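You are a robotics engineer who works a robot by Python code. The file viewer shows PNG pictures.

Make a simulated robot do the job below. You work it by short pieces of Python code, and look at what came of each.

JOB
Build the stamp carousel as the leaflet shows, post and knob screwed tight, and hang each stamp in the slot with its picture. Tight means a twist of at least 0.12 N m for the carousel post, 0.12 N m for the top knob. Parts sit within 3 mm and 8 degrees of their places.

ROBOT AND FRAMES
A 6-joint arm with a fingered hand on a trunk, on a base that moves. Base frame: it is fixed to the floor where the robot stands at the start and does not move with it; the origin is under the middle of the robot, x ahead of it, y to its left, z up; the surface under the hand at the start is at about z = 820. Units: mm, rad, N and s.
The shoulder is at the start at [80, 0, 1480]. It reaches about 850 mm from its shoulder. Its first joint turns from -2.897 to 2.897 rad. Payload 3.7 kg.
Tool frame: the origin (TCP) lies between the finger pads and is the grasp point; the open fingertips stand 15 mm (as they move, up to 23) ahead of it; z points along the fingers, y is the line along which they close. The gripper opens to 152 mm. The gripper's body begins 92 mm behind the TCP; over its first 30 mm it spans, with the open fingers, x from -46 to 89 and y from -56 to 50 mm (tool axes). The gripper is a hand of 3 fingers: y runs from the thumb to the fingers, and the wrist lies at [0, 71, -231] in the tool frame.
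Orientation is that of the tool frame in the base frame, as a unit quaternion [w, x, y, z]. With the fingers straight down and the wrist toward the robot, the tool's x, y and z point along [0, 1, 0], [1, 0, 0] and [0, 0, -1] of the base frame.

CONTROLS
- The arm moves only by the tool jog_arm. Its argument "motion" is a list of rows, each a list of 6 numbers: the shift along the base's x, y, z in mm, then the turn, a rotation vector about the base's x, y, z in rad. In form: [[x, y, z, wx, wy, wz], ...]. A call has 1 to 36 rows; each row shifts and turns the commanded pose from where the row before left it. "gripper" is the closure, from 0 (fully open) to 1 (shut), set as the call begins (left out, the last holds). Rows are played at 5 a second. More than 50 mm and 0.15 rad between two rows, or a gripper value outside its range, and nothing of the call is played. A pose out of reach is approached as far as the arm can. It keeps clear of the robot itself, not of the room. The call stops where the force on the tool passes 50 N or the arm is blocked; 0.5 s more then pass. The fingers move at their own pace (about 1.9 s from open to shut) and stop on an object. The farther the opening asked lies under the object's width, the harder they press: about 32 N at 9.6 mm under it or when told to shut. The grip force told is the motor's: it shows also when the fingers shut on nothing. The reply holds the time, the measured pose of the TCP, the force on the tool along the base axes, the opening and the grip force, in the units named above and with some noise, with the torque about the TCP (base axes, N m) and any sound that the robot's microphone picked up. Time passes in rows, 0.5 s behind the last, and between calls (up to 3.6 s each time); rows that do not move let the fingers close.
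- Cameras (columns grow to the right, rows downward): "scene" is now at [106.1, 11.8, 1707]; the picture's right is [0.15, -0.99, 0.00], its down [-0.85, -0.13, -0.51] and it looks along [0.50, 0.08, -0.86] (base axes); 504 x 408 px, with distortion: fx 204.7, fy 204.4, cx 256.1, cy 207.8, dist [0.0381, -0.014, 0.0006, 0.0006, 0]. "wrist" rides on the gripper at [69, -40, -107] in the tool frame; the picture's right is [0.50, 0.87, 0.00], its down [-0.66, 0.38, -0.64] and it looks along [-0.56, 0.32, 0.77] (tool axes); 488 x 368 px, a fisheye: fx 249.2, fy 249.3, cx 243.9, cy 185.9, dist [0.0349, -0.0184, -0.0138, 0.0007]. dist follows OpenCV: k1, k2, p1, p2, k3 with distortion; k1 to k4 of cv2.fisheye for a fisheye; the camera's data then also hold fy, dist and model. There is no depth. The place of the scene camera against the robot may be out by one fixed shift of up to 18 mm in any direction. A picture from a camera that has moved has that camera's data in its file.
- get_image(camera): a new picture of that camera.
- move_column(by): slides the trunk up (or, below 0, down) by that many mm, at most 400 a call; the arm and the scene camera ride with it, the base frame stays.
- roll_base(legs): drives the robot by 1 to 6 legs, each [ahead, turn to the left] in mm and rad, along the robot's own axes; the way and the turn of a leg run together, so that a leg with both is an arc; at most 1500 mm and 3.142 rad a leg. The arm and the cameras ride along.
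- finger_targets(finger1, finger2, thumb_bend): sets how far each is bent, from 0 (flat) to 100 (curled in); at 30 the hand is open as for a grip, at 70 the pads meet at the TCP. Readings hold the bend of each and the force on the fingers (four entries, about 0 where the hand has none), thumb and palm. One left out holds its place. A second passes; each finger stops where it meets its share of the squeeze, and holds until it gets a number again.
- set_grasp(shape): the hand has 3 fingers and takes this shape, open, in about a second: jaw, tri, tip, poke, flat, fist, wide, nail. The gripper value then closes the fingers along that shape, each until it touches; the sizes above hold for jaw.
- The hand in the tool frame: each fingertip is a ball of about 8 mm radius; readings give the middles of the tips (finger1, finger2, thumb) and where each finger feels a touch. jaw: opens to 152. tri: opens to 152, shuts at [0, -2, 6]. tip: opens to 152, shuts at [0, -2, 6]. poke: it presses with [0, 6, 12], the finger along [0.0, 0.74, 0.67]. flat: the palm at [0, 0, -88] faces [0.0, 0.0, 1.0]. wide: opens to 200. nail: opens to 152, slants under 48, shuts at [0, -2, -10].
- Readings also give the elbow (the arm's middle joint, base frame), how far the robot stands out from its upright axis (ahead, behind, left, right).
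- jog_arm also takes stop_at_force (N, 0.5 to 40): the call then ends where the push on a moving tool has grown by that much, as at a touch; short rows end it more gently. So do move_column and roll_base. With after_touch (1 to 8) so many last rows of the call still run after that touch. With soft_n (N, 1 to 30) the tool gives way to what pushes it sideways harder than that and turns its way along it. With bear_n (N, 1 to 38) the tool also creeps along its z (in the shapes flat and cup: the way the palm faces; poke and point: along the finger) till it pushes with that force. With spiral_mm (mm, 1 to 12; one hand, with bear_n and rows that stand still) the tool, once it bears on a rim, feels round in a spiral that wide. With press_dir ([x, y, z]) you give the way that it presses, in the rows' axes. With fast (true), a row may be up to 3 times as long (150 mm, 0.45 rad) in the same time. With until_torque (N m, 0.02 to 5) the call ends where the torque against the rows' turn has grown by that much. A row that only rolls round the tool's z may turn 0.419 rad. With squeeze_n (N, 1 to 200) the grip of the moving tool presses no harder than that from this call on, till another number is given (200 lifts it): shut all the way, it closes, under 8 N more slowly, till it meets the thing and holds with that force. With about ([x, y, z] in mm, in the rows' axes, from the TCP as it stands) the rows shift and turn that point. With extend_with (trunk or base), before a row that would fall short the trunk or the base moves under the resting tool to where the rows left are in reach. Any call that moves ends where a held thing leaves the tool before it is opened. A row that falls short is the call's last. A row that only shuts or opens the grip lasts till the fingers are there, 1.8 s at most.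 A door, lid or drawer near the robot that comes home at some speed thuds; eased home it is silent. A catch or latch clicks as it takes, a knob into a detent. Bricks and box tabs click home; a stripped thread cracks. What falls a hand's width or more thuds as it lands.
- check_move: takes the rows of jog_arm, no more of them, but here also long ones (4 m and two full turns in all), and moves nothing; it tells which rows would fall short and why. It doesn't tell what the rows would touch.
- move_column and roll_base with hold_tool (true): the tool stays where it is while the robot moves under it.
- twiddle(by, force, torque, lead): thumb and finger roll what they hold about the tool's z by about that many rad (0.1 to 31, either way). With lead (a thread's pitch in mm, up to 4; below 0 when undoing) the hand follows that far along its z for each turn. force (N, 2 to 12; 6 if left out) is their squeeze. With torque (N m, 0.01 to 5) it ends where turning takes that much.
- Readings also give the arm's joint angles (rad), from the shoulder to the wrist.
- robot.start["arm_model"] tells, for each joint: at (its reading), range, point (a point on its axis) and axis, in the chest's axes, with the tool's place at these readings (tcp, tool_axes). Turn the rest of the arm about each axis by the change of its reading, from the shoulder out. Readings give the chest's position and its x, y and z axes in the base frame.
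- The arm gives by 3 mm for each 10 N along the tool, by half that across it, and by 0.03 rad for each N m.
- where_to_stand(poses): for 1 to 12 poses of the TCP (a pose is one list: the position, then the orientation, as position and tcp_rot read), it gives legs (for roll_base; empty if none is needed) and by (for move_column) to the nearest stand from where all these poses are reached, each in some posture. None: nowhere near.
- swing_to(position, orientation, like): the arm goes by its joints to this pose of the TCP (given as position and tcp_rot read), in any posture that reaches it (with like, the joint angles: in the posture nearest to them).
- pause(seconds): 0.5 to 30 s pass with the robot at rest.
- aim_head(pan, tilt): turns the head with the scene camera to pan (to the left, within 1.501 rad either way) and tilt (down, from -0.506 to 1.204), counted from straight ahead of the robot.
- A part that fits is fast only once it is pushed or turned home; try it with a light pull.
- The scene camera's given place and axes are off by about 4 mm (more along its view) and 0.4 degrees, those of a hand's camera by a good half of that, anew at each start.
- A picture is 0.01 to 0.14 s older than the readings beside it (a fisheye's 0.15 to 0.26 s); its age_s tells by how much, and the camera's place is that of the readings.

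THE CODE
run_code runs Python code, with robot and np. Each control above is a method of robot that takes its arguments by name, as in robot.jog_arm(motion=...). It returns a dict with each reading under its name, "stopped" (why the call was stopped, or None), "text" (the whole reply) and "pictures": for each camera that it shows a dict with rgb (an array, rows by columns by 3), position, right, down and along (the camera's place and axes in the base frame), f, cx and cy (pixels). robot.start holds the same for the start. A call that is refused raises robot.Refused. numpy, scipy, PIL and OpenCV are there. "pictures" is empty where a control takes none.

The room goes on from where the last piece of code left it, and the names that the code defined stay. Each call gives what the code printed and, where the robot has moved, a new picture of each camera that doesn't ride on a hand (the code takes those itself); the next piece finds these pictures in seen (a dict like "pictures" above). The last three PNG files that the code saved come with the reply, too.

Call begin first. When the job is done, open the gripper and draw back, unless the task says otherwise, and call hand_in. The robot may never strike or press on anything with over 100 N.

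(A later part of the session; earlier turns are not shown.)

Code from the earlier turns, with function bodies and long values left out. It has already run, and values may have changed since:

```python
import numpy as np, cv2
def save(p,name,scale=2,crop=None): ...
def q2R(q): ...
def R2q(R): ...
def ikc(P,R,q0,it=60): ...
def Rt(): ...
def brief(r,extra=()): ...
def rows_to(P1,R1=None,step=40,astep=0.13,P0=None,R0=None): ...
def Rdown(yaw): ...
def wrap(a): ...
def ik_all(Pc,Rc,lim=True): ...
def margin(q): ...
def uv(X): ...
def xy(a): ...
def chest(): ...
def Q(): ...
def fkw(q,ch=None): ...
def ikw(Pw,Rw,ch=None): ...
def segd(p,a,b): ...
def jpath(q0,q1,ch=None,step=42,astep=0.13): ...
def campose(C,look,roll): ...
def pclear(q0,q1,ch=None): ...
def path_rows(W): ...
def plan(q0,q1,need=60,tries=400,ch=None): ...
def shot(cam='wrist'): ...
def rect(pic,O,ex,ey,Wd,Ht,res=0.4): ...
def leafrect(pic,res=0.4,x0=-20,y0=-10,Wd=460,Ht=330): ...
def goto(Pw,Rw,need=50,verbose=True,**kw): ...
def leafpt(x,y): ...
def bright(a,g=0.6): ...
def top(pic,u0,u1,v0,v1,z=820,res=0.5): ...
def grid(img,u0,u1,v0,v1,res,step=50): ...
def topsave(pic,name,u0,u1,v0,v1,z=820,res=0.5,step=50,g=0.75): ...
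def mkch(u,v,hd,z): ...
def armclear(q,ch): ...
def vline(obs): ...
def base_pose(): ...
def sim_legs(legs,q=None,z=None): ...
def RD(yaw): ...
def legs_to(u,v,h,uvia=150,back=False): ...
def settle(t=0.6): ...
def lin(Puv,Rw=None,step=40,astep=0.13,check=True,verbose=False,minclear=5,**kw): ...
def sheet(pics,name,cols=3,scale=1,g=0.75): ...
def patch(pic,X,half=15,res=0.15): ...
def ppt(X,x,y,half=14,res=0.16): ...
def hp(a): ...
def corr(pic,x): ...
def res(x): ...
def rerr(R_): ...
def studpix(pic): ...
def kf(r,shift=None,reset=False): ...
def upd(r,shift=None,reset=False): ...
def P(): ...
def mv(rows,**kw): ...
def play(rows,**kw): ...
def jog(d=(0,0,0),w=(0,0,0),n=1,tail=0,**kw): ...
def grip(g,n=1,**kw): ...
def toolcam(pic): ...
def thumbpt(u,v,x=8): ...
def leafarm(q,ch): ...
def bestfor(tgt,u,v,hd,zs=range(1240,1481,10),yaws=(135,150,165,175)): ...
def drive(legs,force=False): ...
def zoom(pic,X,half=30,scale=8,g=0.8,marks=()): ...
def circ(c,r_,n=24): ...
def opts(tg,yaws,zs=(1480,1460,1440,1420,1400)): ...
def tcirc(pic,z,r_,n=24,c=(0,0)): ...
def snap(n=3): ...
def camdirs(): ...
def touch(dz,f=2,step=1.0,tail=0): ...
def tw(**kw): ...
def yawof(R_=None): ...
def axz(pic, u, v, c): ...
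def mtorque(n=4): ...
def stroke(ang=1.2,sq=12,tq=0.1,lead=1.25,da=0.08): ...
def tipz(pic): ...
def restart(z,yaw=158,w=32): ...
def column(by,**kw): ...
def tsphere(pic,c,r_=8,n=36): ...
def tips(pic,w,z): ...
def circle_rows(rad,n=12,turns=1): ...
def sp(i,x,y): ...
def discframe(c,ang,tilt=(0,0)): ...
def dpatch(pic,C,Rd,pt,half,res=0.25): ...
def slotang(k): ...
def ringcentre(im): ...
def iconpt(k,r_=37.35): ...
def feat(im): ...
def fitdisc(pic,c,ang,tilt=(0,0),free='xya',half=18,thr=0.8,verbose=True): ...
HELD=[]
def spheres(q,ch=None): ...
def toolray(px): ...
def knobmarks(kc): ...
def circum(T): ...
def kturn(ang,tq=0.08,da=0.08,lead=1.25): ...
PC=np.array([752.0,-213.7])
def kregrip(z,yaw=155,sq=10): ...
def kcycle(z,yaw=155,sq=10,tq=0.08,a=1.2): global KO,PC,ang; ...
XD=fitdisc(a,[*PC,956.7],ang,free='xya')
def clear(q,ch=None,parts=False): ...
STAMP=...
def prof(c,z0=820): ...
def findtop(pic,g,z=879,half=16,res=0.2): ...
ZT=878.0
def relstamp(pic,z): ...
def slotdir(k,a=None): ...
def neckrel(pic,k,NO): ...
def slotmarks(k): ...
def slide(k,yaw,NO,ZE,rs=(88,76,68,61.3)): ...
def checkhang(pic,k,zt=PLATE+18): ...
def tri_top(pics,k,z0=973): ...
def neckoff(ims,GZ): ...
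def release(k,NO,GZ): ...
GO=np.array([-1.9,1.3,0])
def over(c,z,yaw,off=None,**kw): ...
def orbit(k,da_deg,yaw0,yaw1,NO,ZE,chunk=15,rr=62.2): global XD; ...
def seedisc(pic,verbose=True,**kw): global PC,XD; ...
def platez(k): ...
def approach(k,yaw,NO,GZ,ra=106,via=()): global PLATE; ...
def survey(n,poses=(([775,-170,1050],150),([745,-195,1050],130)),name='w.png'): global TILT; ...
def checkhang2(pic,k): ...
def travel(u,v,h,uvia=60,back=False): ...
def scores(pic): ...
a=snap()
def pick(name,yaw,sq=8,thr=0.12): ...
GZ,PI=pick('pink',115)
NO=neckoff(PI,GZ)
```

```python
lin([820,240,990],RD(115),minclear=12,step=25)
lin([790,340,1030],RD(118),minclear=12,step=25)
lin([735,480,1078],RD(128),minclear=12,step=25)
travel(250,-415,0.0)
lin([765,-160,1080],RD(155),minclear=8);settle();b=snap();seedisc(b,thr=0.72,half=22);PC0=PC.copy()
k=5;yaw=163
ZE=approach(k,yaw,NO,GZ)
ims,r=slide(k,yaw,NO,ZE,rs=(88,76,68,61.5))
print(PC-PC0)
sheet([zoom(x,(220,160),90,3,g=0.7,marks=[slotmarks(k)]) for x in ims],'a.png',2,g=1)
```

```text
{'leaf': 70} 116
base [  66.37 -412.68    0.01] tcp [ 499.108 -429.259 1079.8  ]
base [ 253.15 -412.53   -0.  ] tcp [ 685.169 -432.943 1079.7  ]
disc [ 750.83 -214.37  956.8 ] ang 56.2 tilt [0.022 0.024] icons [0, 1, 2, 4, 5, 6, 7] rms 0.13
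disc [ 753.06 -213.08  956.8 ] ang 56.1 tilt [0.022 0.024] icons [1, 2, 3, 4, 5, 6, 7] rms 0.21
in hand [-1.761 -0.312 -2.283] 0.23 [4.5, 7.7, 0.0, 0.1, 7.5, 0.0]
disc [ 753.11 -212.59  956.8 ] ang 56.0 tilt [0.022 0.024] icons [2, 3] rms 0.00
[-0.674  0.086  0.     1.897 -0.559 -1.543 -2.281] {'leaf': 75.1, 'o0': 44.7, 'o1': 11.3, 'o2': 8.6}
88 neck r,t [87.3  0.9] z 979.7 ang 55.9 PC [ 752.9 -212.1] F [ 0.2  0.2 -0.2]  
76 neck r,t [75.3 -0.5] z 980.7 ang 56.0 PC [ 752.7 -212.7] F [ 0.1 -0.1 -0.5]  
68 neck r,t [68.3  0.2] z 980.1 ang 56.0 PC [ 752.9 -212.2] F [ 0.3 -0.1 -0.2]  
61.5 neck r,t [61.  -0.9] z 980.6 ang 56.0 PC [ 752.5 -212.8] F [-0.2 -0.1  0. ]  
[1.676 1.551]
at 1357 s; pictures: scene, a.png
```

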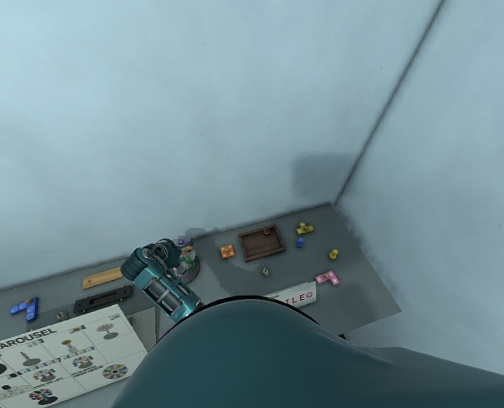

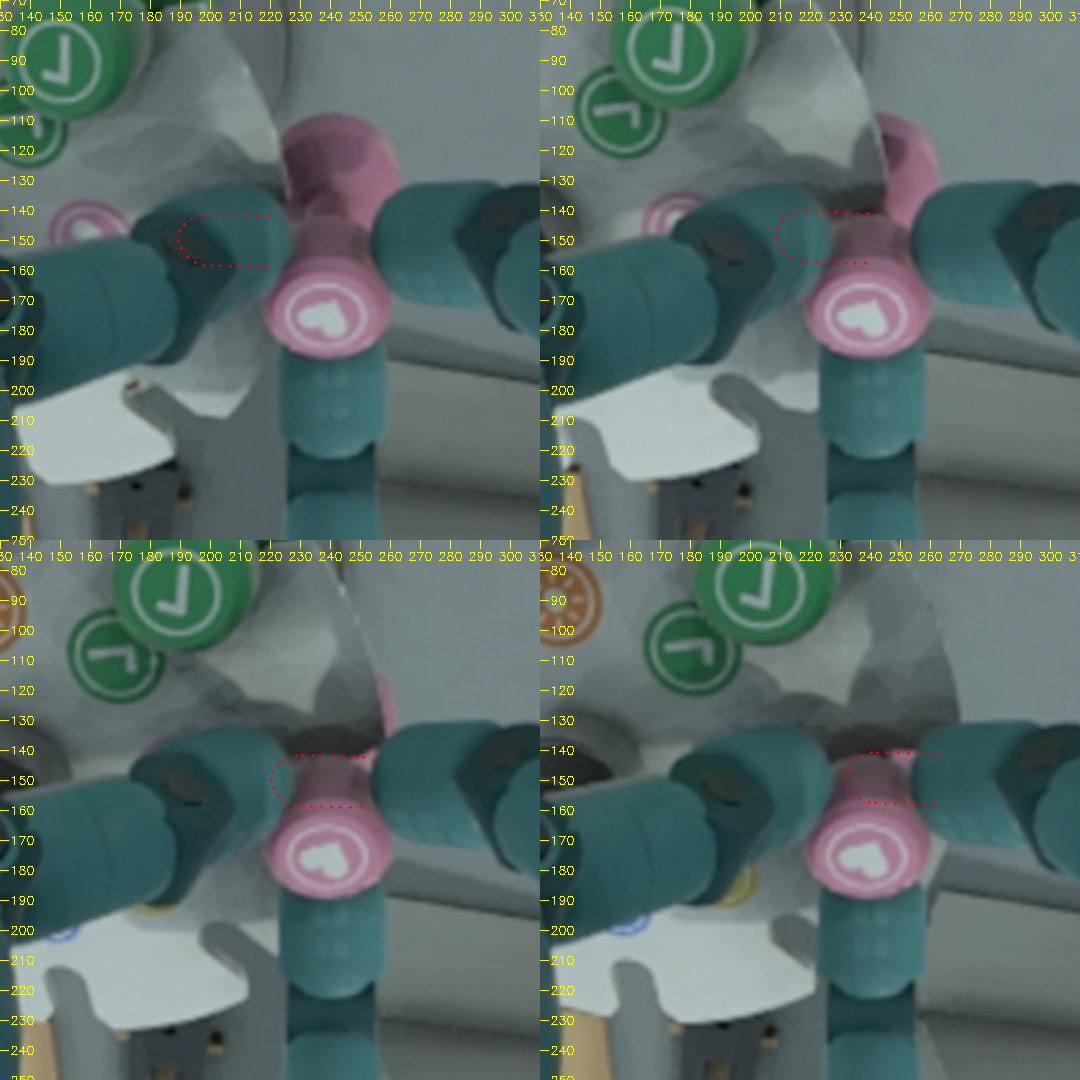

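```python
ims=release(k,NO,GZ)
H=survey(6,poses=(([740,-225,1050],135),([750,-190,1050],150)))
grip(1-36/152)
lin([680,-450,1040],RD(125),minclear=8)
lin([620,-760,1000],RD(95),minclear=8)
over(STAMP['yellow'],930,95,minclear=8);settle();opts([*STAMP['yellow'],875],(95,),zs=(1478,))
GZ,PI=pick('yellow',95)
NO=neckoff(PI,GZ);print(NO,GZ);HELD[:]=[([0,0,47],15),([0,0,25],8)]
```

```text
down [ 692.402 -224.797  973.069] [-0.076  0.027 -0.23 ] 
disc [ 752.85 -212.75  956.8 ] ang 56.1 tilt [0.022 0.024] icons [1, 2, 4] rms 0.09
hangs at r,t (np.float64(61.5), np.float64(0.8), 0.18) 
disc [ 751.43 -212.66  956.04] ang 55.8 tilt [ 0.007 -0.007] icons [0, 1, 2, 4, 5, 6, 7] rms 0.12
disc [ 752.31 -213.08  957.11] ang 55.8 tilt [-0.005 -0.005] icons [0, 1, 2, 3, 4, 5, 6, 7] rms 0.15
disc [ 751.33 -212.96  956.8 ] ang 55.8 tilt [ 0.001 -0.006] icons [0, 1, 2, 4, 5, 6, 7] rms 0.17
[(59.4, 0.2, 0.23), (60.3, -0.7, 0.27), (59.9, 0.2, 0.31), (60.4, 0.9, 0.39), (61.0, 0.7, 0.47), (61.0, 0.0, 0.16)]
disc [ 752.39 -213.01  956.8 ] ang 55.8 tilt [ 0.001 -0.006] icons [0, 1, 2, 3, 4, 5, 6, 7] rms 0.13
[(60.0, 0.0, 0.38), (60.7, -0.4, 0.37), (60.2, 0.4, 0.47), (60.0, 1.0, 0.37), (61.3, 0.7, 0.56), (61.2, -0.0, 0.15)]
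[np.float64(611.5566094314627), np.float64(-862.3957741435325), 875] 95 1478: m0.57 q4 0.60 q7 -2.3 leaf 454 back 230
seen [ 613.557 -862.796] 0.31
near [ 613.757 -861.996] 0.39
around [ 613.451 -862.685] 0.45 rel [-1.315  1.085 -2.138]
closed (array([ 611.451, -863.085]), 0.51, array([ 0.713,  0.867, -2.149])) 19.1 [6.4, 7.1, 0.1, 0.0, 6.7, 0.0] (array([ 1.09 , -0.116]), np.float64(17.167545665157785))
lifted (array([ 611.371, -862.98 ]), 0.5, array([ 0.712,  0.87 , -2.148])) [6.5, 6.9, 0.0, 0.1, 6.7, 0.0]
[0.505 0.924 0.   ] -2.144452188583273
at 1385 s; pictures: scene, w.png, a.png
```

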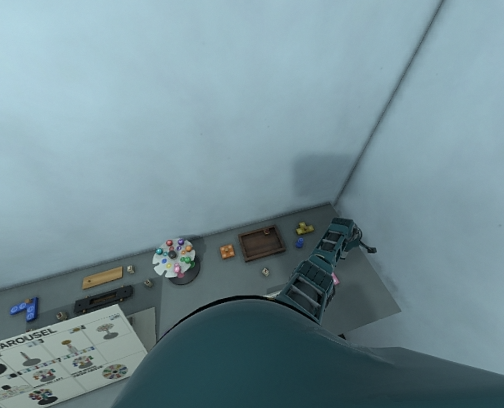

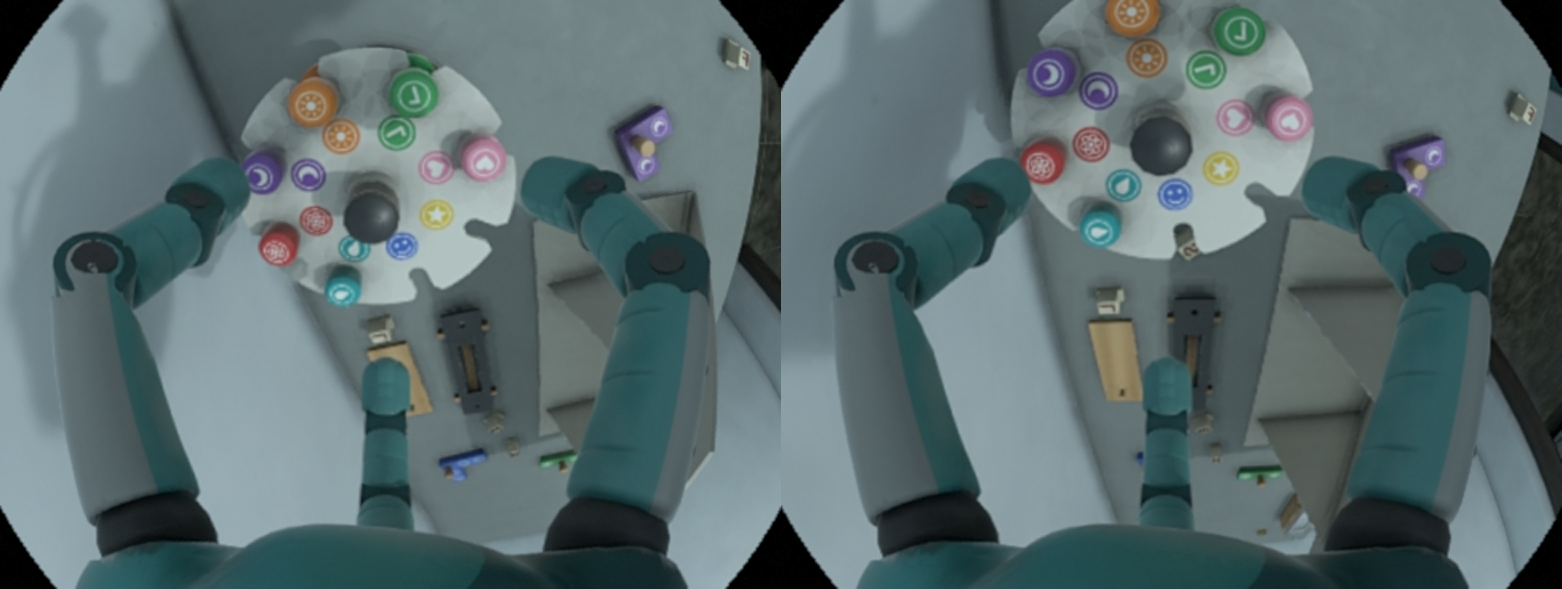

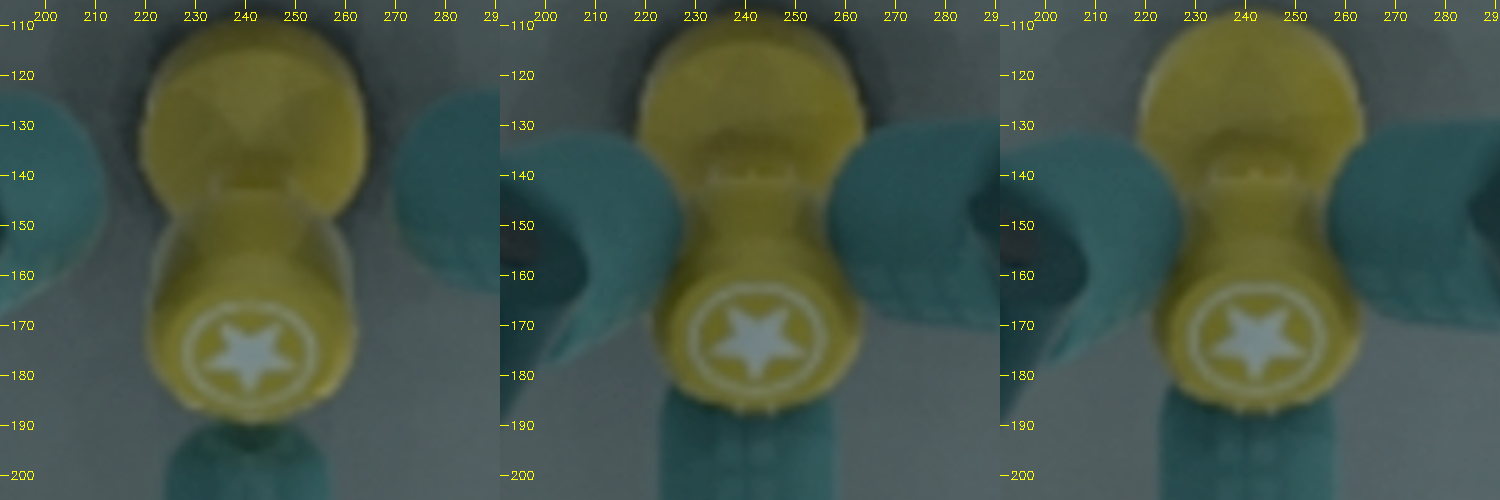

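```python
import inspect
print(NO,GZ,HELD,PC,XD,STAMP)
r=robot.pause(seconds=0.5); print(r['text'])
```

```text
[0.505 0.924 0.   ] -2.144452188583273 [([0, 0, 47], 15), ([0, 0, 25], 8)] [ 752.39  -213.006] [ 752.39  -213.006  956.8      0.974    0.001   -0.006] {'teal': (np.float64(608.5993626033563), np.float64(-256.90522604036835)), 'red': (618.8, -456.4), 'purple': (np.float64(505.5197574602312), np.float64(-900.5038363911054)), 'orange': (np.float64(472.0944980572184), np.float64(-766.6967468121894)), 'yellow': (np.float64(611.5566094314627), np.float64(-862.3957741435325)), 'blue': (np.float64(708.2371565173067), np.float64(-742.2334243033755)), 'green': (np.float64(417.52227066434585), np.float64(461.04718359957195)), 'pink': (827.0, 235.0)}
time_s: 1385.7
position: [779.2, -716.4, 896.9]
tcp_rot: [0.003, -0.15, 0.989, 0.0]
force: [0.3, 0.6, -0.1]
mean force: [0.08, 0.06, -0.41]
torque: [-0.04, -0.02, 0.0]
grip_width: 19.2
grip_force: 7.7
shape: tip
bend: [65.0, 66.0, 65.0]
finger forces: [6.7, 7.0, 0.0, 0.0, 6.8, 0.0]
fingertips: [[15.7, 8.9, 5.8], [-13.7, 8.6, 6.0], [-0.6, -17.2, 5.8]]
touch: [[11.2, 6.2, 5.8], [-8.1, 4.9, 5.9], [1.1, -11.2, 6.4]]
joint angles: [0.949, 0.581, 0.0, 0.813, -0.457, -0.819, -2.395]
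elbow: [570.0, -481.2, 1206.9]
trunk travel left (down, up): [-835.0, 5.0]
robot x, y, heading: [333.7, -349.1, 0.214]
stands out: [415.0, 268.0, 304.0, 519.0]
chest position: [331.6, -350.4, 1474.2]
chest axes: [[0.9779, 0.209, 0.0], [-0.209, 0.9779, 0.0001], [0.0, -0.0001, 1.0]]
head pan, tilt: [-0.298, 0.951]
at 1386 s; pictures: scene
```

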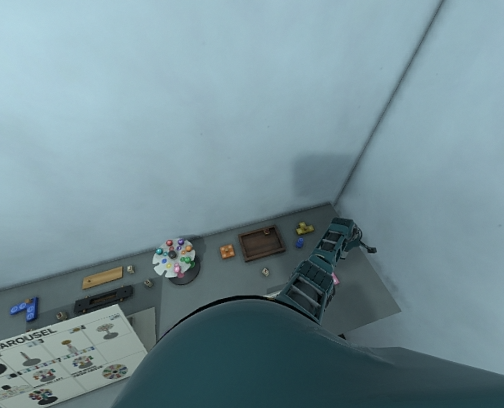

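```python
lin([613,-860,1000],RD(95),minclear=8)
for k in (6,7):
  print('k',k,np.degrees(np.arctan2(*slotdir(k)[::-1])))
  for yaw in (100,110,120,127,135,150,160,168,172,180):
    out=[]
    for r_,z_ in ((106,1080),(106,980),(61,980)):
        p_=PC+slotdir(k)*r_
        S=ikw(xy([p_[0],p_[1],z_]),RD(yaw))
        if not S: out.append(None);continue
        q=min(S,key=lambda x:np.linalg.norm(x-Q()))
        c=clear(q,parts=True)
        out.append((q.round(2).tolist(),{a:round(float(b)) for a,b in c.items() if b<60}))
    print(yaw,'phi',round((yaw+60-np.degrees(np.arctan2(*slotdir(k)[::-1])))%120),out[1:], out[0] is not None)
```

```text
k 6 145.7997559352412
100 phi 14 [None, None] False
110 phi 24 [None, ([-0.71, 0.5, 0.0, 1.27, -0.71, -1.96, -1.42], {'o0': 23, 'o1': -15, 'o2': -15})] False
120 phi 34 [([-0.82, 0.43, 0.0, 1.39, -0.72, -1.95, -1.51], {'leaf': 37, 'o0': 44, 'o1': 11, 'o2': 10}), ([-0.72, 0.46, 0.0, 1.34, -0.72, -1.87, -1.57], {'o0': 19, 'o1': -15, 'o2': -15})] False
127 phi 41 [([-0.83, 0.41, 0.0, 1.43, -0.73, -1.89, -1.61], {'leaf': 39, 'o0': 40, 'o1': 11, 'o2': 8}), ([-0.72, 0.44, 0.0, 1.38, -0.72, -1.81, -1.68], {'o0': 17, 'o1': -15, 'o2': -15})] False
135 phi 49 [([-0.83, 0.38, 0.0, 1.48, -0.72, -1.82, -1.73], {'leaf': 39, 'o0': 37, 'o1': 10, 'o2': 8}), ([-0.72, 0.41, 0.0, 1.43, -0.71, -1.74, -1.79], {'o0': 16, 'o1': -15, 'o2': -15})] False
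150 phi 64 [([-0.82, 0.32, 0.0, 1.57, -0.68, -1.68, -1.94], {'leaf': 39, 'o0': 36, 'o1': 10, 'o2': 8}), ([-0.72, 0.35, 0.0, 1.52, -0.65, -1.6, -2.02], {'o0': 16, 'o1': -15, 'o2': -15})] True
160 phi 74 [([-0.81, 0.29, 0.0, 1.62, -0.63, -1.58, -2.09], {'leaf': 39, 'o0': 38, 'o1': 10, 'o2': 8}), ([-0.7, 0.32, 0.0, 1.58, -0.59, -1.51, -2.17], {'o0': 16, 'o1': -15, 'o2': -15})] True
168 phi 82 [([-0.8, 0.26, 0.0, 1.66, -0.58, -1.51, -2.22], {'leaf': 39, 'o0': 42, 'o1': 11, 'o2': 9}), ([-0.69, 0.29, 0.0, 1.61, -0.53, -1.44, -2.3], {'o0': 18, 'o1': -15, 'o2': -15})] True
172 phi 86 [([-0.79, 0.25, 0.0, 1.67, -0.55, -1.48, -2.28], {'leaf': 38, 'o0': 44, 'o1': 11, 'o2': 10}), ([-0.68, 0.28, 0.0, 1.63, -0.5, -1.41, -2.37], {'o0': 19, 'o1': -15, 'o2': -15})] True
180 phi 94 [([-0.78, 0.23, 0.0, 1.7, -0.47, -1.41, -2.42], {'leaf': 32, 'o0': 49, 'o1': 12, 'o2': 11}), ([-0.66, 0.26, 0.0, 1.66, -0.42, -1.35, -2.51], {'o0': 23, 'o1': -15, 'o2': -15})] True
k 7 100.79975593524117
100 phi 59 [([-0.76, 0.88, 0.0, 0.54, -0.58, -1.81, -1.01], {'o0': 35, 'o1': 10, 'o2': 7}), ([-0.69, 0.73, 0.0, 0.84, -0.63, -1.9, -1.16], {'o0': 16, 'o1': -15, 'o2': -15})] False
110 phi 69 [([-0.78, 0.8, 0.0, 0.71, -0.64, -1.79, -1.2], {'o0': 36, 'o1': 10, 'o2': 7}), ([-0.7, 0.68, 0.0, 0.95, -0.68, -1.84, -1.33], {'o0': 16, 'o1': -15, 'o2': -15})] False
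120 phi 79 [([-0.78, 0.74, 0.0, 0.84, -0.68, -1.74, -1.37], {'o0': 40, 'o1': 11, 'o2': 8}), ([-0.71, 0.63, 0.0, 1.04, -0.7, -1.77, -1.49], {'o0': 17, 'o1': -15, 'o2': -15})] False
127 phi 86 [([-0.79, 0.7, 0.0, 0.92, -0.7, -1.69, -1.49], {'o0': 43, 'o1': 11, 'o2': 9}), ([-0.71, 0.6, 0.0, 1.1, -0.7, -1.71, -1.61], {'o0': 19, 'o1': -15, 'o2': -15})] True
135 phi 94 [([-0.79, 0.65, 0.0, 1.0, -0.7, -1.63, -1.62], {'o0': 49, 'o1': 12, 'o2': 11}), ([-0.71, 0.56, 0.0, 1.17, -0.7, -1.64, -1.73], {'o0': 22, 'o1': -15, 'o2': -15})] True
150 phi 109 [([-0.78, 0.58, 0.0, 1.13, -0.67, -1.51, -1.87], {'o1': 13, 'o2': 14}), ([-0.7, 0.5, 0.0, 1.28, -0.65, -1.52, -1.97], {'o0': 29, 'o1': -15, 'o2': -15})] True
160 phi 119 [([-0.77, 0.54, 0.0, 1.21, -0.63, -1.43, -2.03], {'o1': 13, 'o2': 17}), ([-0.69, 0.46, 0.0, 1.34, -0.59, -1.43, -2.13], {'o0': 32, 'o1': -15, 'o2': -15})] True
168 phi 7 [([-0.76, 0.51, 0.0, 1.26, -0.57, -1.37, -2.17], {'o1': 13, 'o2': 15}), ([-0.68, 0.43, 0.0, 1.39, -0.53, -1.37, -2.27], {'o0': 30, 'o1': -15, 'o2': -15})] True
172 phi 11 [([-0.76, 0.5, 0.0, 1.28, -0.54, -1.33, -2.24], {'o1': 13, 'o2': 14}), ([-0.67, 0.42, 0.0, 1.41, -0.5, -1.34, -2.34], {'o0': 29, 'o1': -15, 'o2': -15})] True
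180 phi 19 [([-0.74, 0.47, 0.0, 1.33, -0.47, -1.28, -2.38], {'o0': 54, 'o1': 13, 'o2': 12}), ([-0.65, 0.4, 0.0, 1.44, -0.42, -1.28, -2.49], {'o0': 27, 'o1': -15, 'o2': -15})] True
at 1387 s; pictures: scene
```

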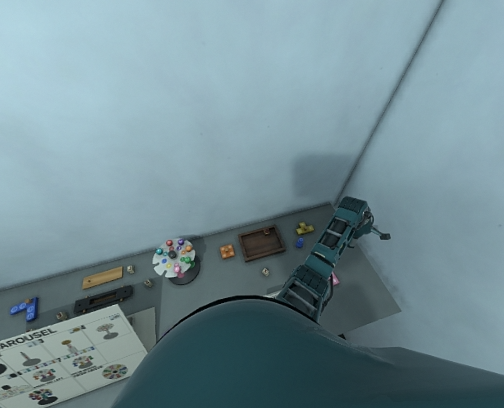

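```python
k=6;yaw=170
ZE=approach(k,yaw,NO,GZ,via=[([620,-720,1062],95),([700,-450,1070],128),([762,-255,1080],155),([715,-185,1075],170)])
a=snap();sheet([a],'w.png',1,1.6);print(ZE,np.degrees(XD[3]),PC)
```

```text
disc [ 752.33 -213.14  956.8 ] ang 56.1 tilt [ 0.001 -0.006] icons [0, 6, 7] rms 0.09
in hand [ 0.267  0.359 -2.144] 0.45 [4.9, 4.0, 0.0, 0.0, 5.2, 0.0]
disc [ 752.86 -214.18  956.8 ] ang 55.8 tilt [ 0.001 -0.006] icons [0, 6, 7] rms 0.30
[-0.805  0.257  0.     1.663 -0.565 -1.497 -2.243] {'leaf': 38.0, 'o0': 43.6, 'o1': 11.5, 'o2': 10.5}
978.9736679131339 55.81619061732952 [ 752.86  -214.175]
at 1400 s; pictures: scene, w.png
```

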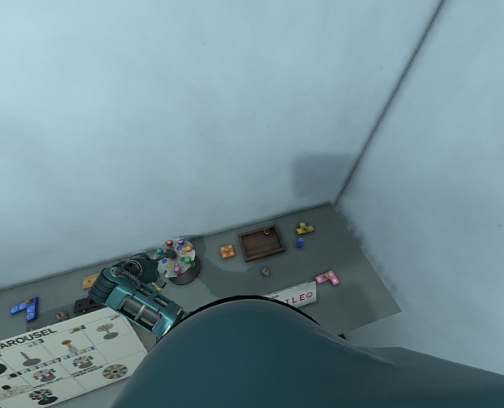

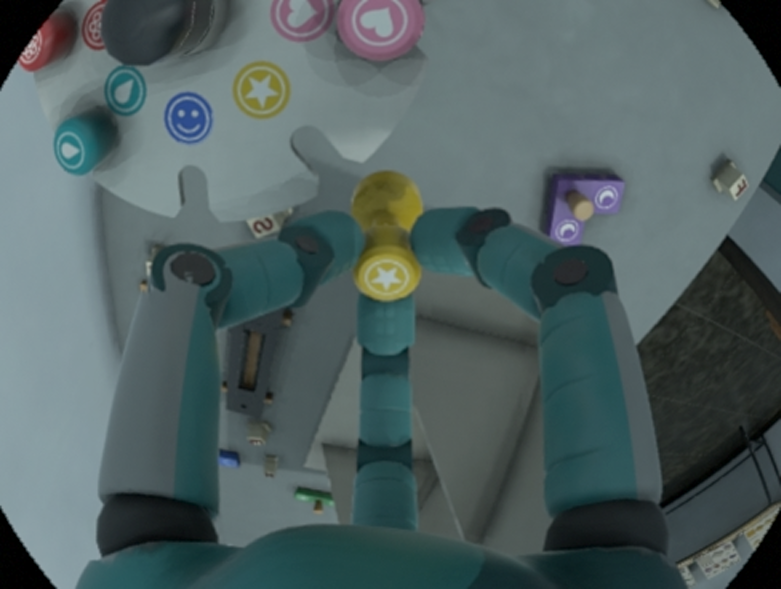

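```python
ims,r=slide(k,yaw,NO,ZE,rs=(88,76,68,61.5));sheet(ims,'w.png',2,1.3)
```

```text
88 neck r,t [87.5 -0.1] z 979.8 ang 56.0 PC [ 752.8 -213.7] F [-0.2 -0.  -0.4]  
76 neck r,t [74.8  0.4] z 979.1 ang 55.9 PC [ 752.2 -213.2] F [-0.  -0.3 -0.4]  
68 neck r,t [68.  -0.6] z 979.0 ang 55.9 PC [ 752.  -213.8] F [ 0.1  0.1 -0.3]  
61.5 neck r,t [61.2  0.7] z 978.8 ang 55.9 PC [ 752.3 -213.3] F [-0.3  0.   0.2]
at 1408 s; pictures: scene, w.png
```

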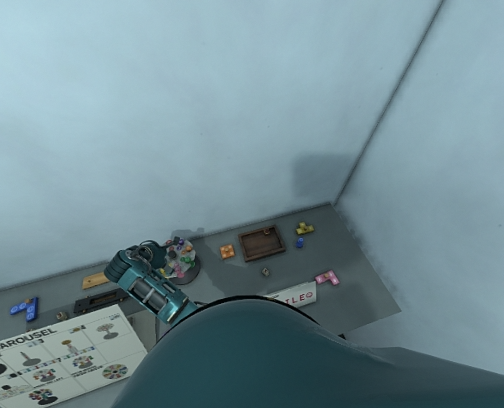

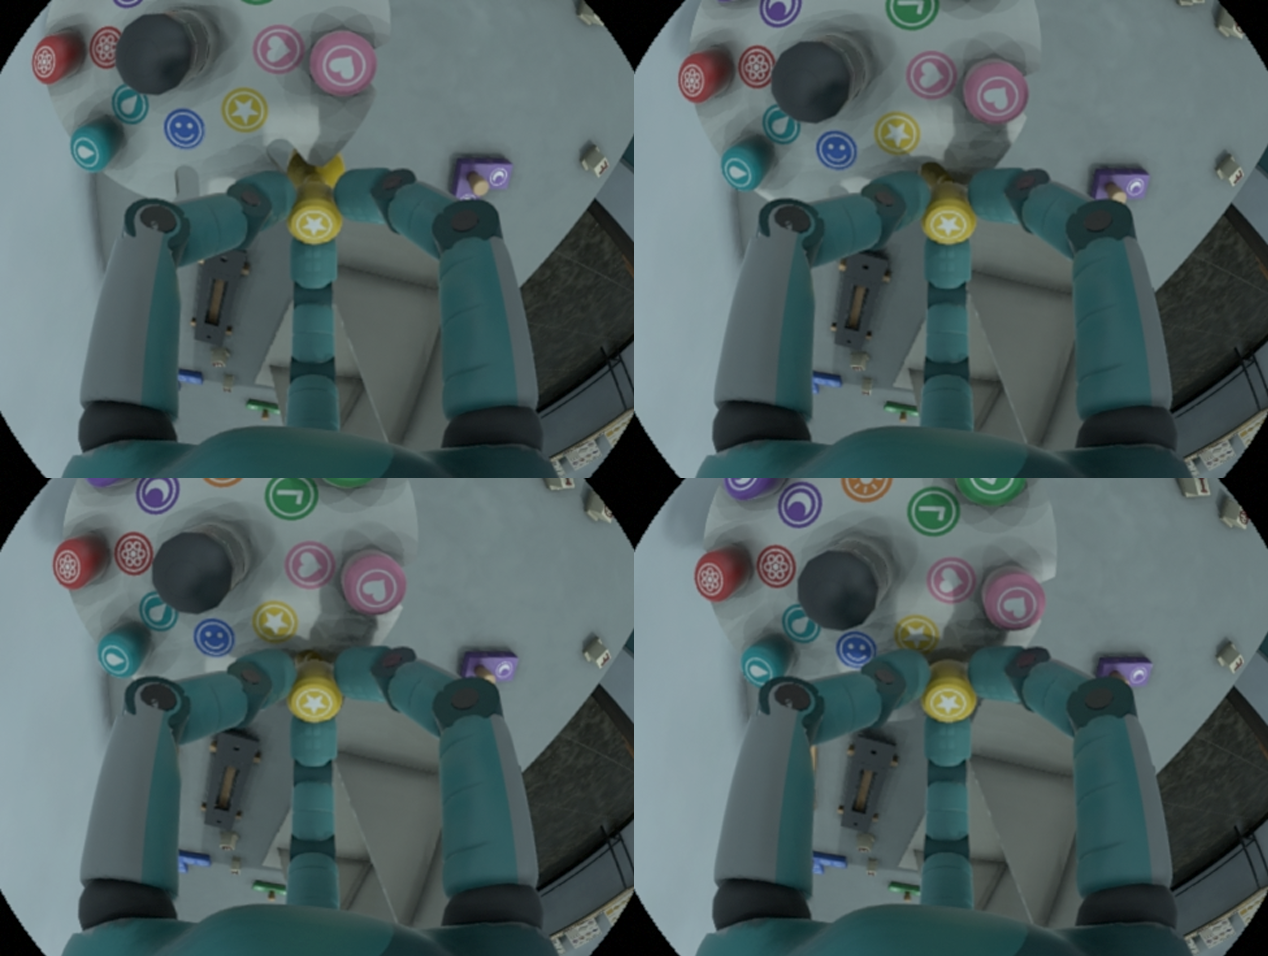

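```python
ims=release(k,NO,GZ); sheet(ims,'a.png',3,1.0); H=survey(k+1,poses=(([750,-190,1050],150),([740,-225,1050],135)))
```

```text
down [ 702.152 -178.997  971.878] [-0.206  0.136  0.34 ] 
disc [ 751.29 -213.73  956.8 ] ang 55.4 tilt [ 0.001 -0.006] icons [0, 1, 2, 4, 5, 6, 7] rms 0.13
hangs at r,t (np.float64(60.3), np.float64(1.1), 0.33) 
disc [ 750.61 -212.3   956.18] ang 55.4 tilt [-0.009 -0.   ] icons [0, 1, 2, 3, 4, 5, 6, 7] rms 0.13
disc [ 751.71 -213.53  956.55] ang 55.3 tilt [ 0.002 -0.002] icons [0, 1, 2, 4, 5, 6, 7] rms 0.12
disc [ 750.65 -212.51  956.8 ] ang 55.3 tilt [-0.003 -0.001] icons [0, 1, 2, 3, 4, 5, 6, 7] rms 0.13
[(59.7, 0.1, 0.37), (60.5, -0.3, 0.4), (60.1, 0.3, 0.44), (60.0, 1.0, 0.53), (61.3, 0.7, 0.53), (61.0, 0.2, 0.16), (59.8, 1.1, 0.2)]
disc [ 751.64 -213.55  956.8 ] ang 55.3 tilt [-0.003 -0.001] icons [0, 1, 2, 4, 5, 6, 7] rms 0.17
[(59.6, 0.3, 0.28), (60.5, -0.5, 0.23), (60.0, 0.0, 0.28), (60.5, 0.7, 0.41), (61.1, 0.6, 0.46), (61.0, 0.0, 0.16), (59.9, 1.2, 0.19)]
at 1420 s; pictures: scene, a.png, w.png
```

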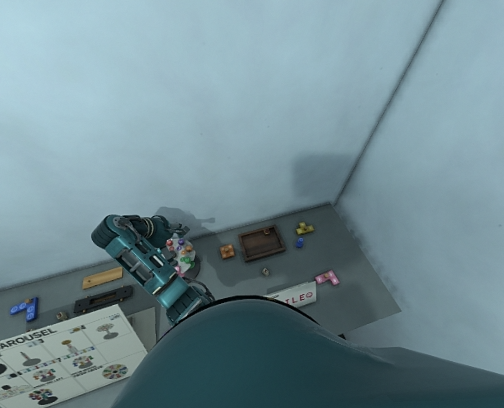

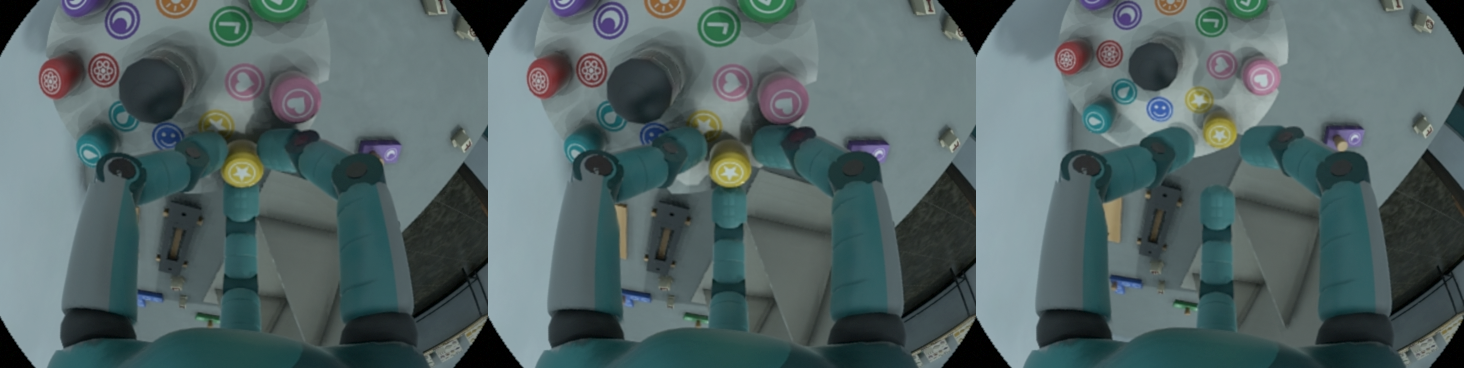

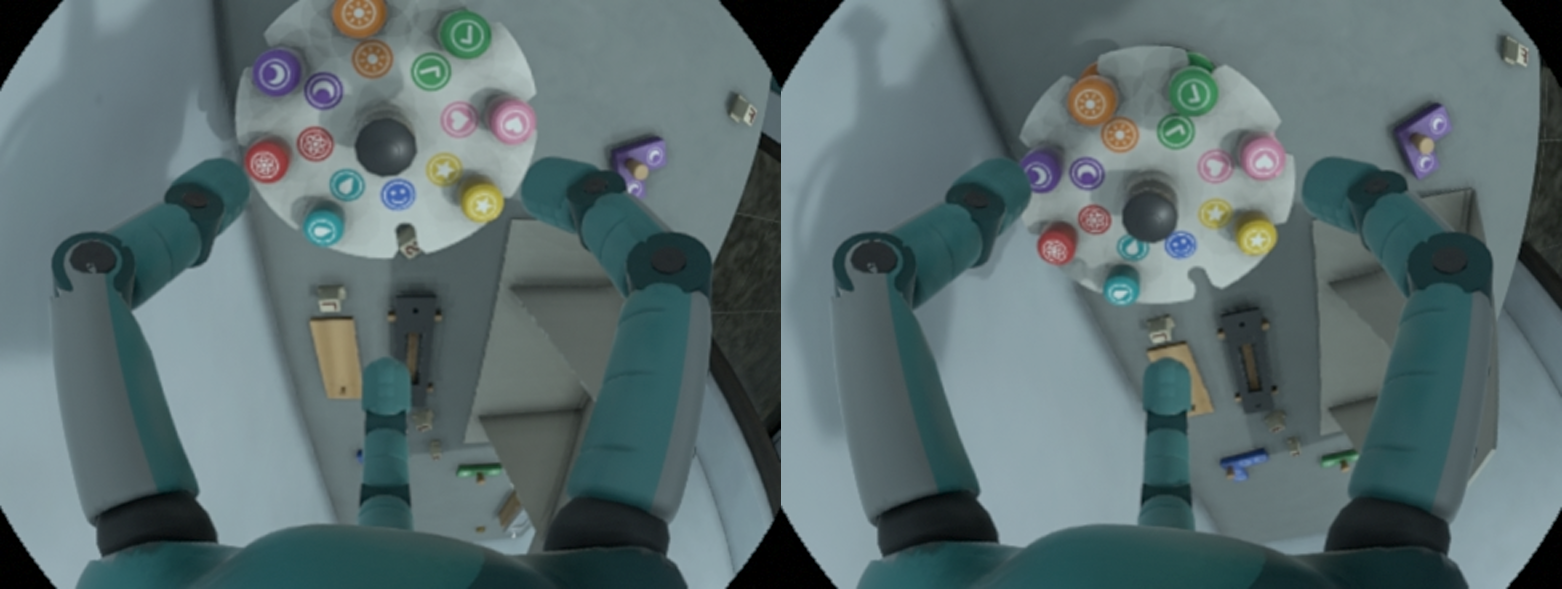

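```python
grip(1-36/152); lin([680,-450,1050],RD(125),minclear=8); lin([660,-700,1000],RD(100),minclear=8)
for yaw in (80,90,95,100,110,120):
    out=[]
    for z_ in (1000,930,875):
        S=ikw(xy([*STAMP['blue'],z_]),RD(yaw))
        if not S: out.append(None);continue
        q=min(S,key=lambda x:np.linalg.norm(x-Q()))
        out.append((q.round(2).tolist(),{a:round(float(b)) for a,b in clear(q,parts=True).items() if b<60}))
    print(yaw,out)
over(STAMP['blue'],930,100,minclear=8);settle();a=snap();print(findtop(a,np.array(STAMP['blue']),ZT,half=20)[:2]);sheet([a],'w.png',1,1.6)
```

```text
80 [([0.59, 0.54, 0.0, 1.29, -0.63, -1.51, -2.05], {}), ([0.59, 0.54, 0.0, 1.01, -0.66, -1.29, -1.89], {}), ([0.59, 0.62, 0.0, 0.63, -0.74, -1.07, -1.68], {'table': 40})]
90 [([0.61, 0.5, 0.0, 1.35, -0.56, -1.43, -2.22], {}), ([0.61, 0.5, 0.0, 1.09, -0.6, -1.21, -2.07], {}), ([0.61, 0.56, 0.0, 0.76, -0.68, -0.99, -1.89], {'table': 40})]
95 [([0.61, 0.48, 0.0, 1.37, -0.52, -1.39, -2.3], {}), ([0.61, 0.48, 0.0, 1.12, -0.56, -1.17, -2.16], {}), ([0.61, 0.53, 0.0, 0.8, -0.65, -0.95, -1.99], {'table': 40})]
100 [([0.62, 0.47, 0.0, 1.4, -0.48, -1.35, -2.39], {}), ([0.62, 0.46, 0.0, 1.15, -0.52, -1.13, -2.26], {}), ([0.62, 0.51, 0.0, 0.84, -0.6, -0.91, -2.1], {'table': 40})]
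110 [([0.65, 0.45, 0.0, 1.44, -0.37, -1.29, -2.57], {}), ([0.65, 0.43, 0.0, 1.19, -0.41, -1.05, -2.47], {}), ([0.65, 0.48, 0.0, 0.91, -0.49, -0.83, -2.33], {'table': 40})]
120 [([0.67, 0.43, 0.0, 1.47, -0.25, -1.24, -2.77], {}), ([0.67, 0.41, 0.0, 1.23, -0.28, -1.0, -2.69], {}), ([0.67, 0.45, 0.0, 0.95, -0.35, -0.77, -2.59], {'table': 40})]
(array([ 708.437, -743.833]), 0.44)
at 1427 s; pictures: scene, w.png
```

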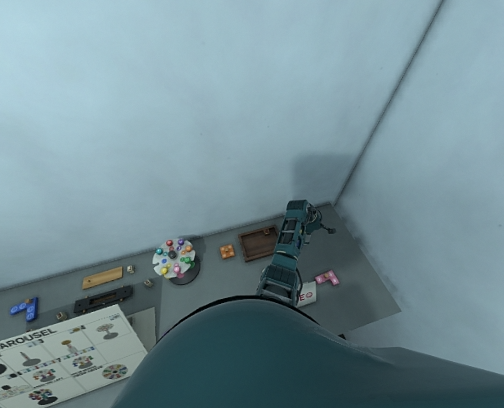

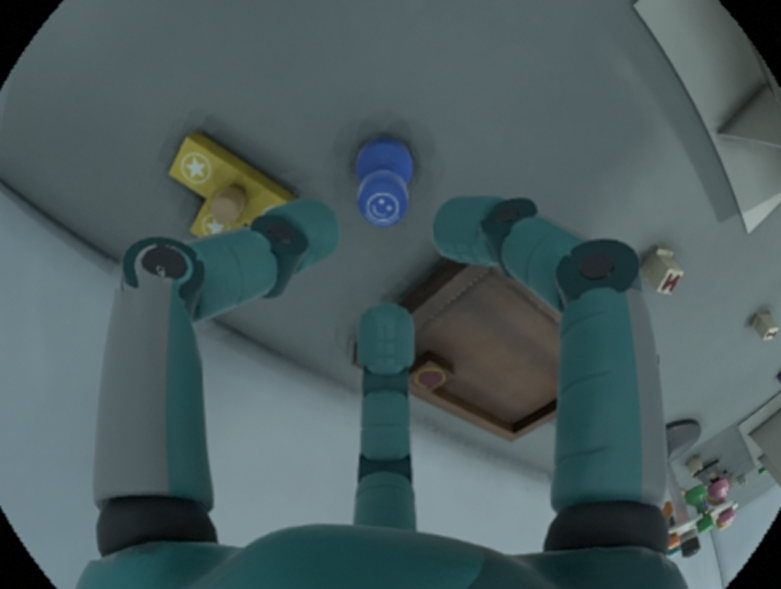

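```python
GZ,PI=pick('blue',100); NO=neckoff(PI,GZ); HELD[:]=[([0,0,47],15),([0,0,25],8)];print(GZ,NO)
```

```text
seen [ 708.437 -743.833] 0.44
near [ 708.637 -743.433] 0.51
around [ 708.785 -743.148] 0.58 rel [-2.504  1.599 -2.541]
closed (array([ 707.585, -743.948]), 0.62, array([-1.184,  1.017, -2.538])) 18.6 [6.7, 6.9, 0.0, 0.0, 6.3, 0.0] (array([-0.557,  0.155]), np.float64(17.467492092431456))
lifted (array([ 707.708, -744.172]), 0.62, array([-1.184,  1.012, -2.541])) [6.7, 7.1, 0.1, 0.1, 6.3, 0.1]
-2.5380019734169537 [-1.214  1.159  0.   ]
at 1434 s; pictures: scene, a.png
```

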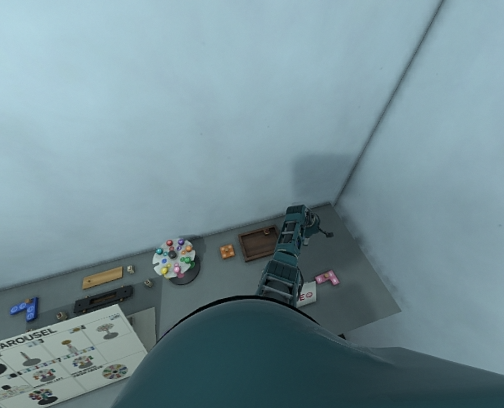

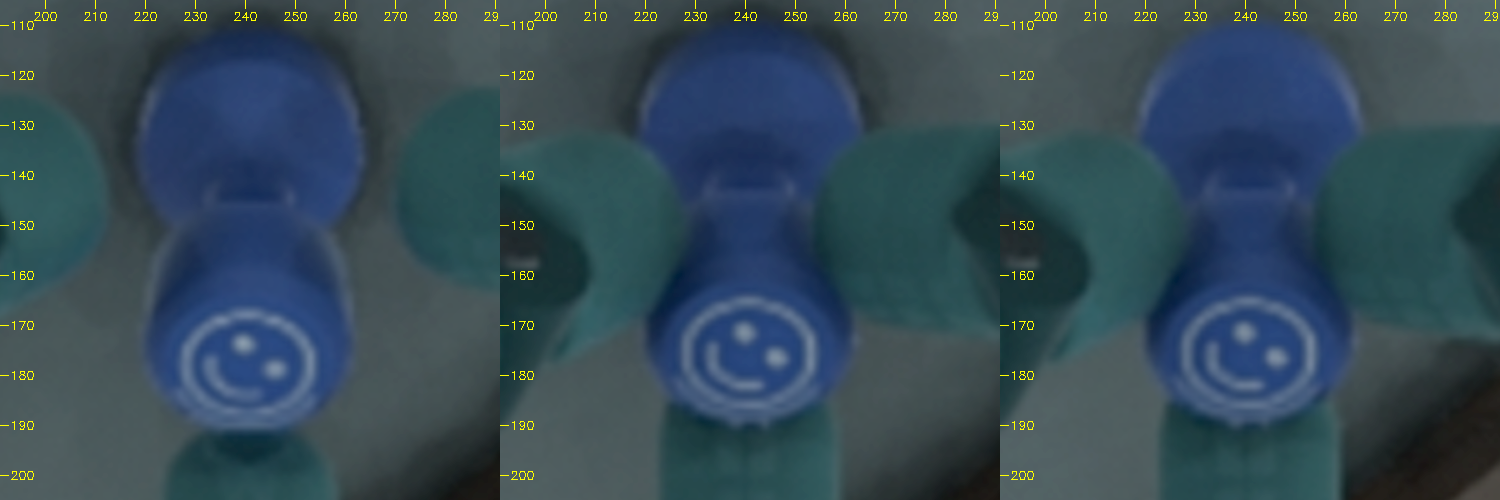

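```python
lin([706,-742,1000],RD(100),minclear=8)
k=7;yaw=128
ZE=approach(k,yaw,NO,GZ,via=[([670,-680,1062],105),([700,-450,1070],128),([755,-255,1080],155),([740,-150,1075],150),([733,-110,1055],135)])
a=snap();sheet([a],'w.png',1,1.6);print(ZE,np.degrees(XD[3]),PC)
```

```text
disc [ 751.75 -213.39  956.8 ] ang 55.5 tilt [-0.003 -0.001] icons [0, 1, 7] rms 0.20
in hand [-1.332  0.73  -2.541] 0.6 [6.7, 7.0, 0.0, 0.0, 7.2, 0.1]
disc [ 751.54 -213.55  956.8 ] ang 55.7 tilt [-0.003 -0.001] icons [0, 1, 7] rms 0.29
[-0.784  0.681  0.     0.944 -0.698 -1.688 -1.513] {'leaf': 75.9, 'o0': 42.5, 'o1': 10.1, 'o2': 7.1}
978.652829563022 55.69019597753603 [ 751.543 -213.553]
at 1448 s; pictures: scene, w.png
```

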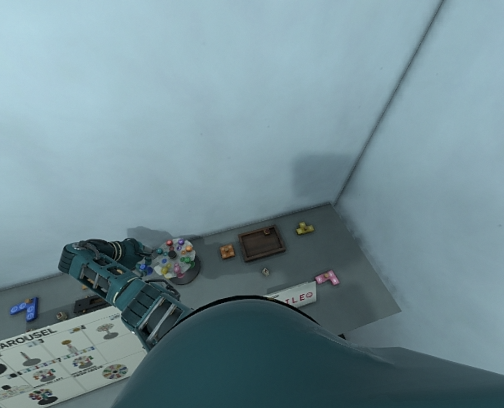

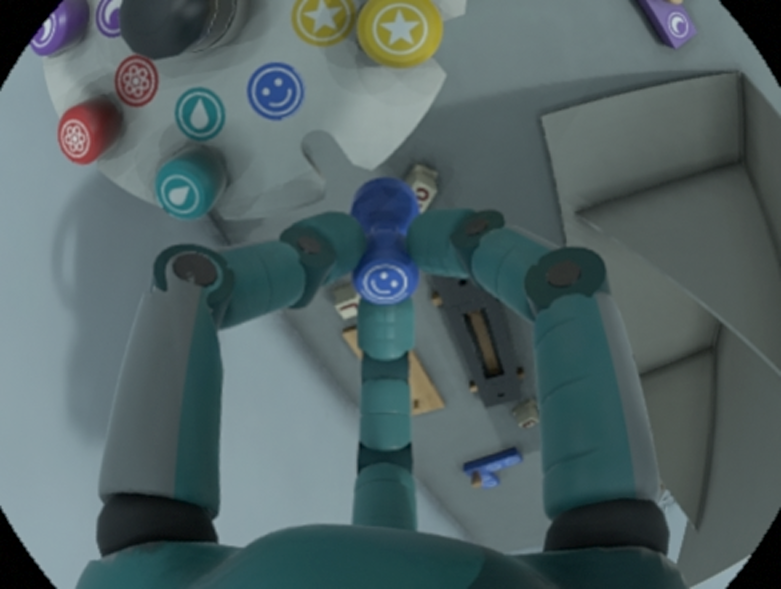

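```python
ims,r=slide(k,yaw,NO,ZE,rs=(88,76,68,61.5));sheet(ims,'w.png',2,1.3)
```

```text
88 neck r,t [87.9  1.4] z 978.4 ang 55.4 PC [ 752.1 -213.4] F [-0.1 -0.3  0.2]  
76 neck r,t [75.9 -0.9] z 979.1 ang 55.2 PC [ 751.4 -213.7] F [-0.6  0.1 -0.3]  
68 neck r,t [68.2  0.6] z 978.3 ang 55.1 PC [ 752.2 -213.7] F [ 0.2 -0.2  0.1]  
61.5 neck r,t [61.3  0.3] z 978.4 ang 55.0 PC [ 752.3 -213.9] F [ 0.1  0.1 -0.3]
at 1455 s; pictures: scene, w.png
```

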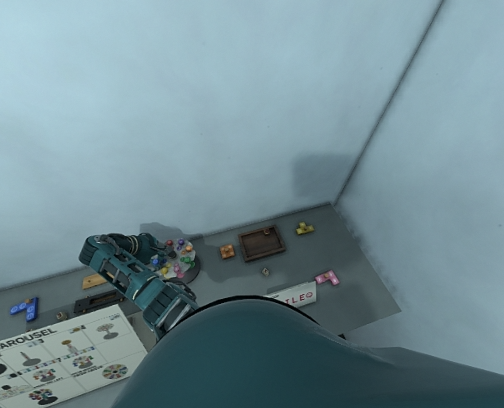

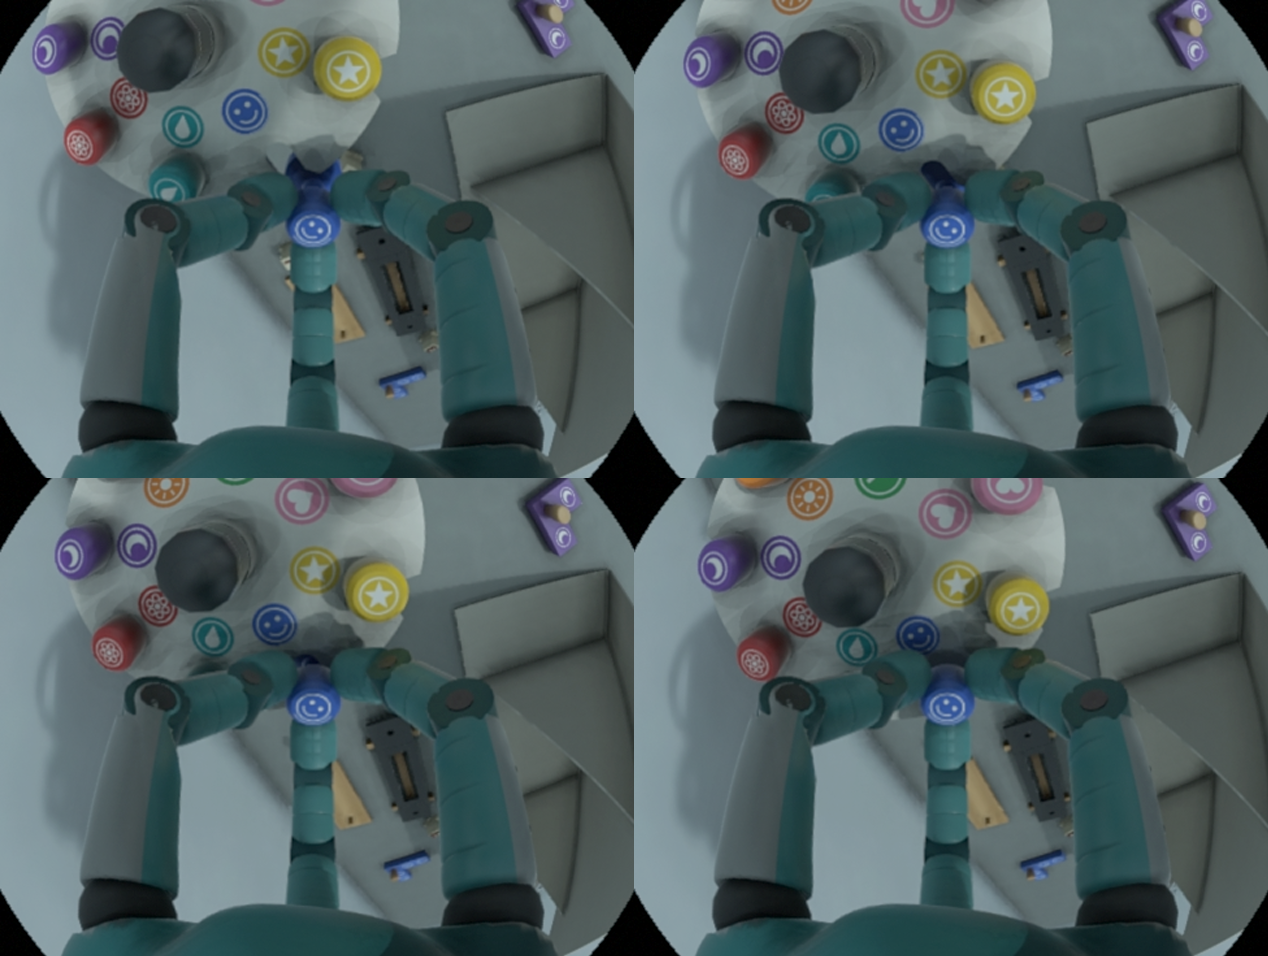

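```python
ims=release(k,NO,GZ); sheet(ims,'a.png',3,1.0); H=survey(k+1,poses=(([750,-190,1050],150),([740,-225,1050],135)))
```

```text
down [ 741.297 -155.014  971.554] [-0.32  -0.013  0.01 ] 
disc [ 752.17 -213.97  956.8 ] ang 55.0 tilt [-0.003 -0.001] icons [0, 1, 2, 5, 6, 7] rms 0.15
hangs at r,t (np.float64(60.7), np.float64(0.1), 0.44) 
disc [ 751.3  -213.42  956.59] ang 54.8 tilt [-0.014 -0.01 ] icons [0, 1, 2, 3, 4, 5, 6, 7] rms 0.14
disc [ 751.63 -212.76  957.03] ang 54.9 tilt [ 0.005 -0.001] icons [0, 1, 2, 4, 5, 6, 7] rms 0.12
disc [ 751.34 -213.52  956.8 ] ang 54.8 tilt [-0.004 -0.005] icons [0, 1, 2, 3, 4, 5, 6, 7] rms 0.16
[(59.7, 0.1, 0.4), (60.7, -0.4, 0.39), (60.0, 0.3, 0.45), (60.3, 0.9, 0.33), (61.1, 0.8, 0.55), (61.0, 0.0, 0.16), (60.0, 1.0, 0.2), (60.4, -0.1, 0.29)]
disc [ 751.61 -212.63  956.8 ] ang 54.8 tilt [-0.004 -0.005] icons [0, 1, 2, 4, 5, 6, 7] rms 0.09
[(59.9, 0.2, 0.25), (60.5, -0.5, 0.29), (60.2, 0.1, 0.31), (60.7, 0.9, 0.41), (61.4, 0.8, 0.48), (61.2, 0.2, 0.15), (60.2, 1.1, 0.17), (60.6, 0.1, 0.25)]
at 1467 s; pictures: scene, a.png, w.png
```

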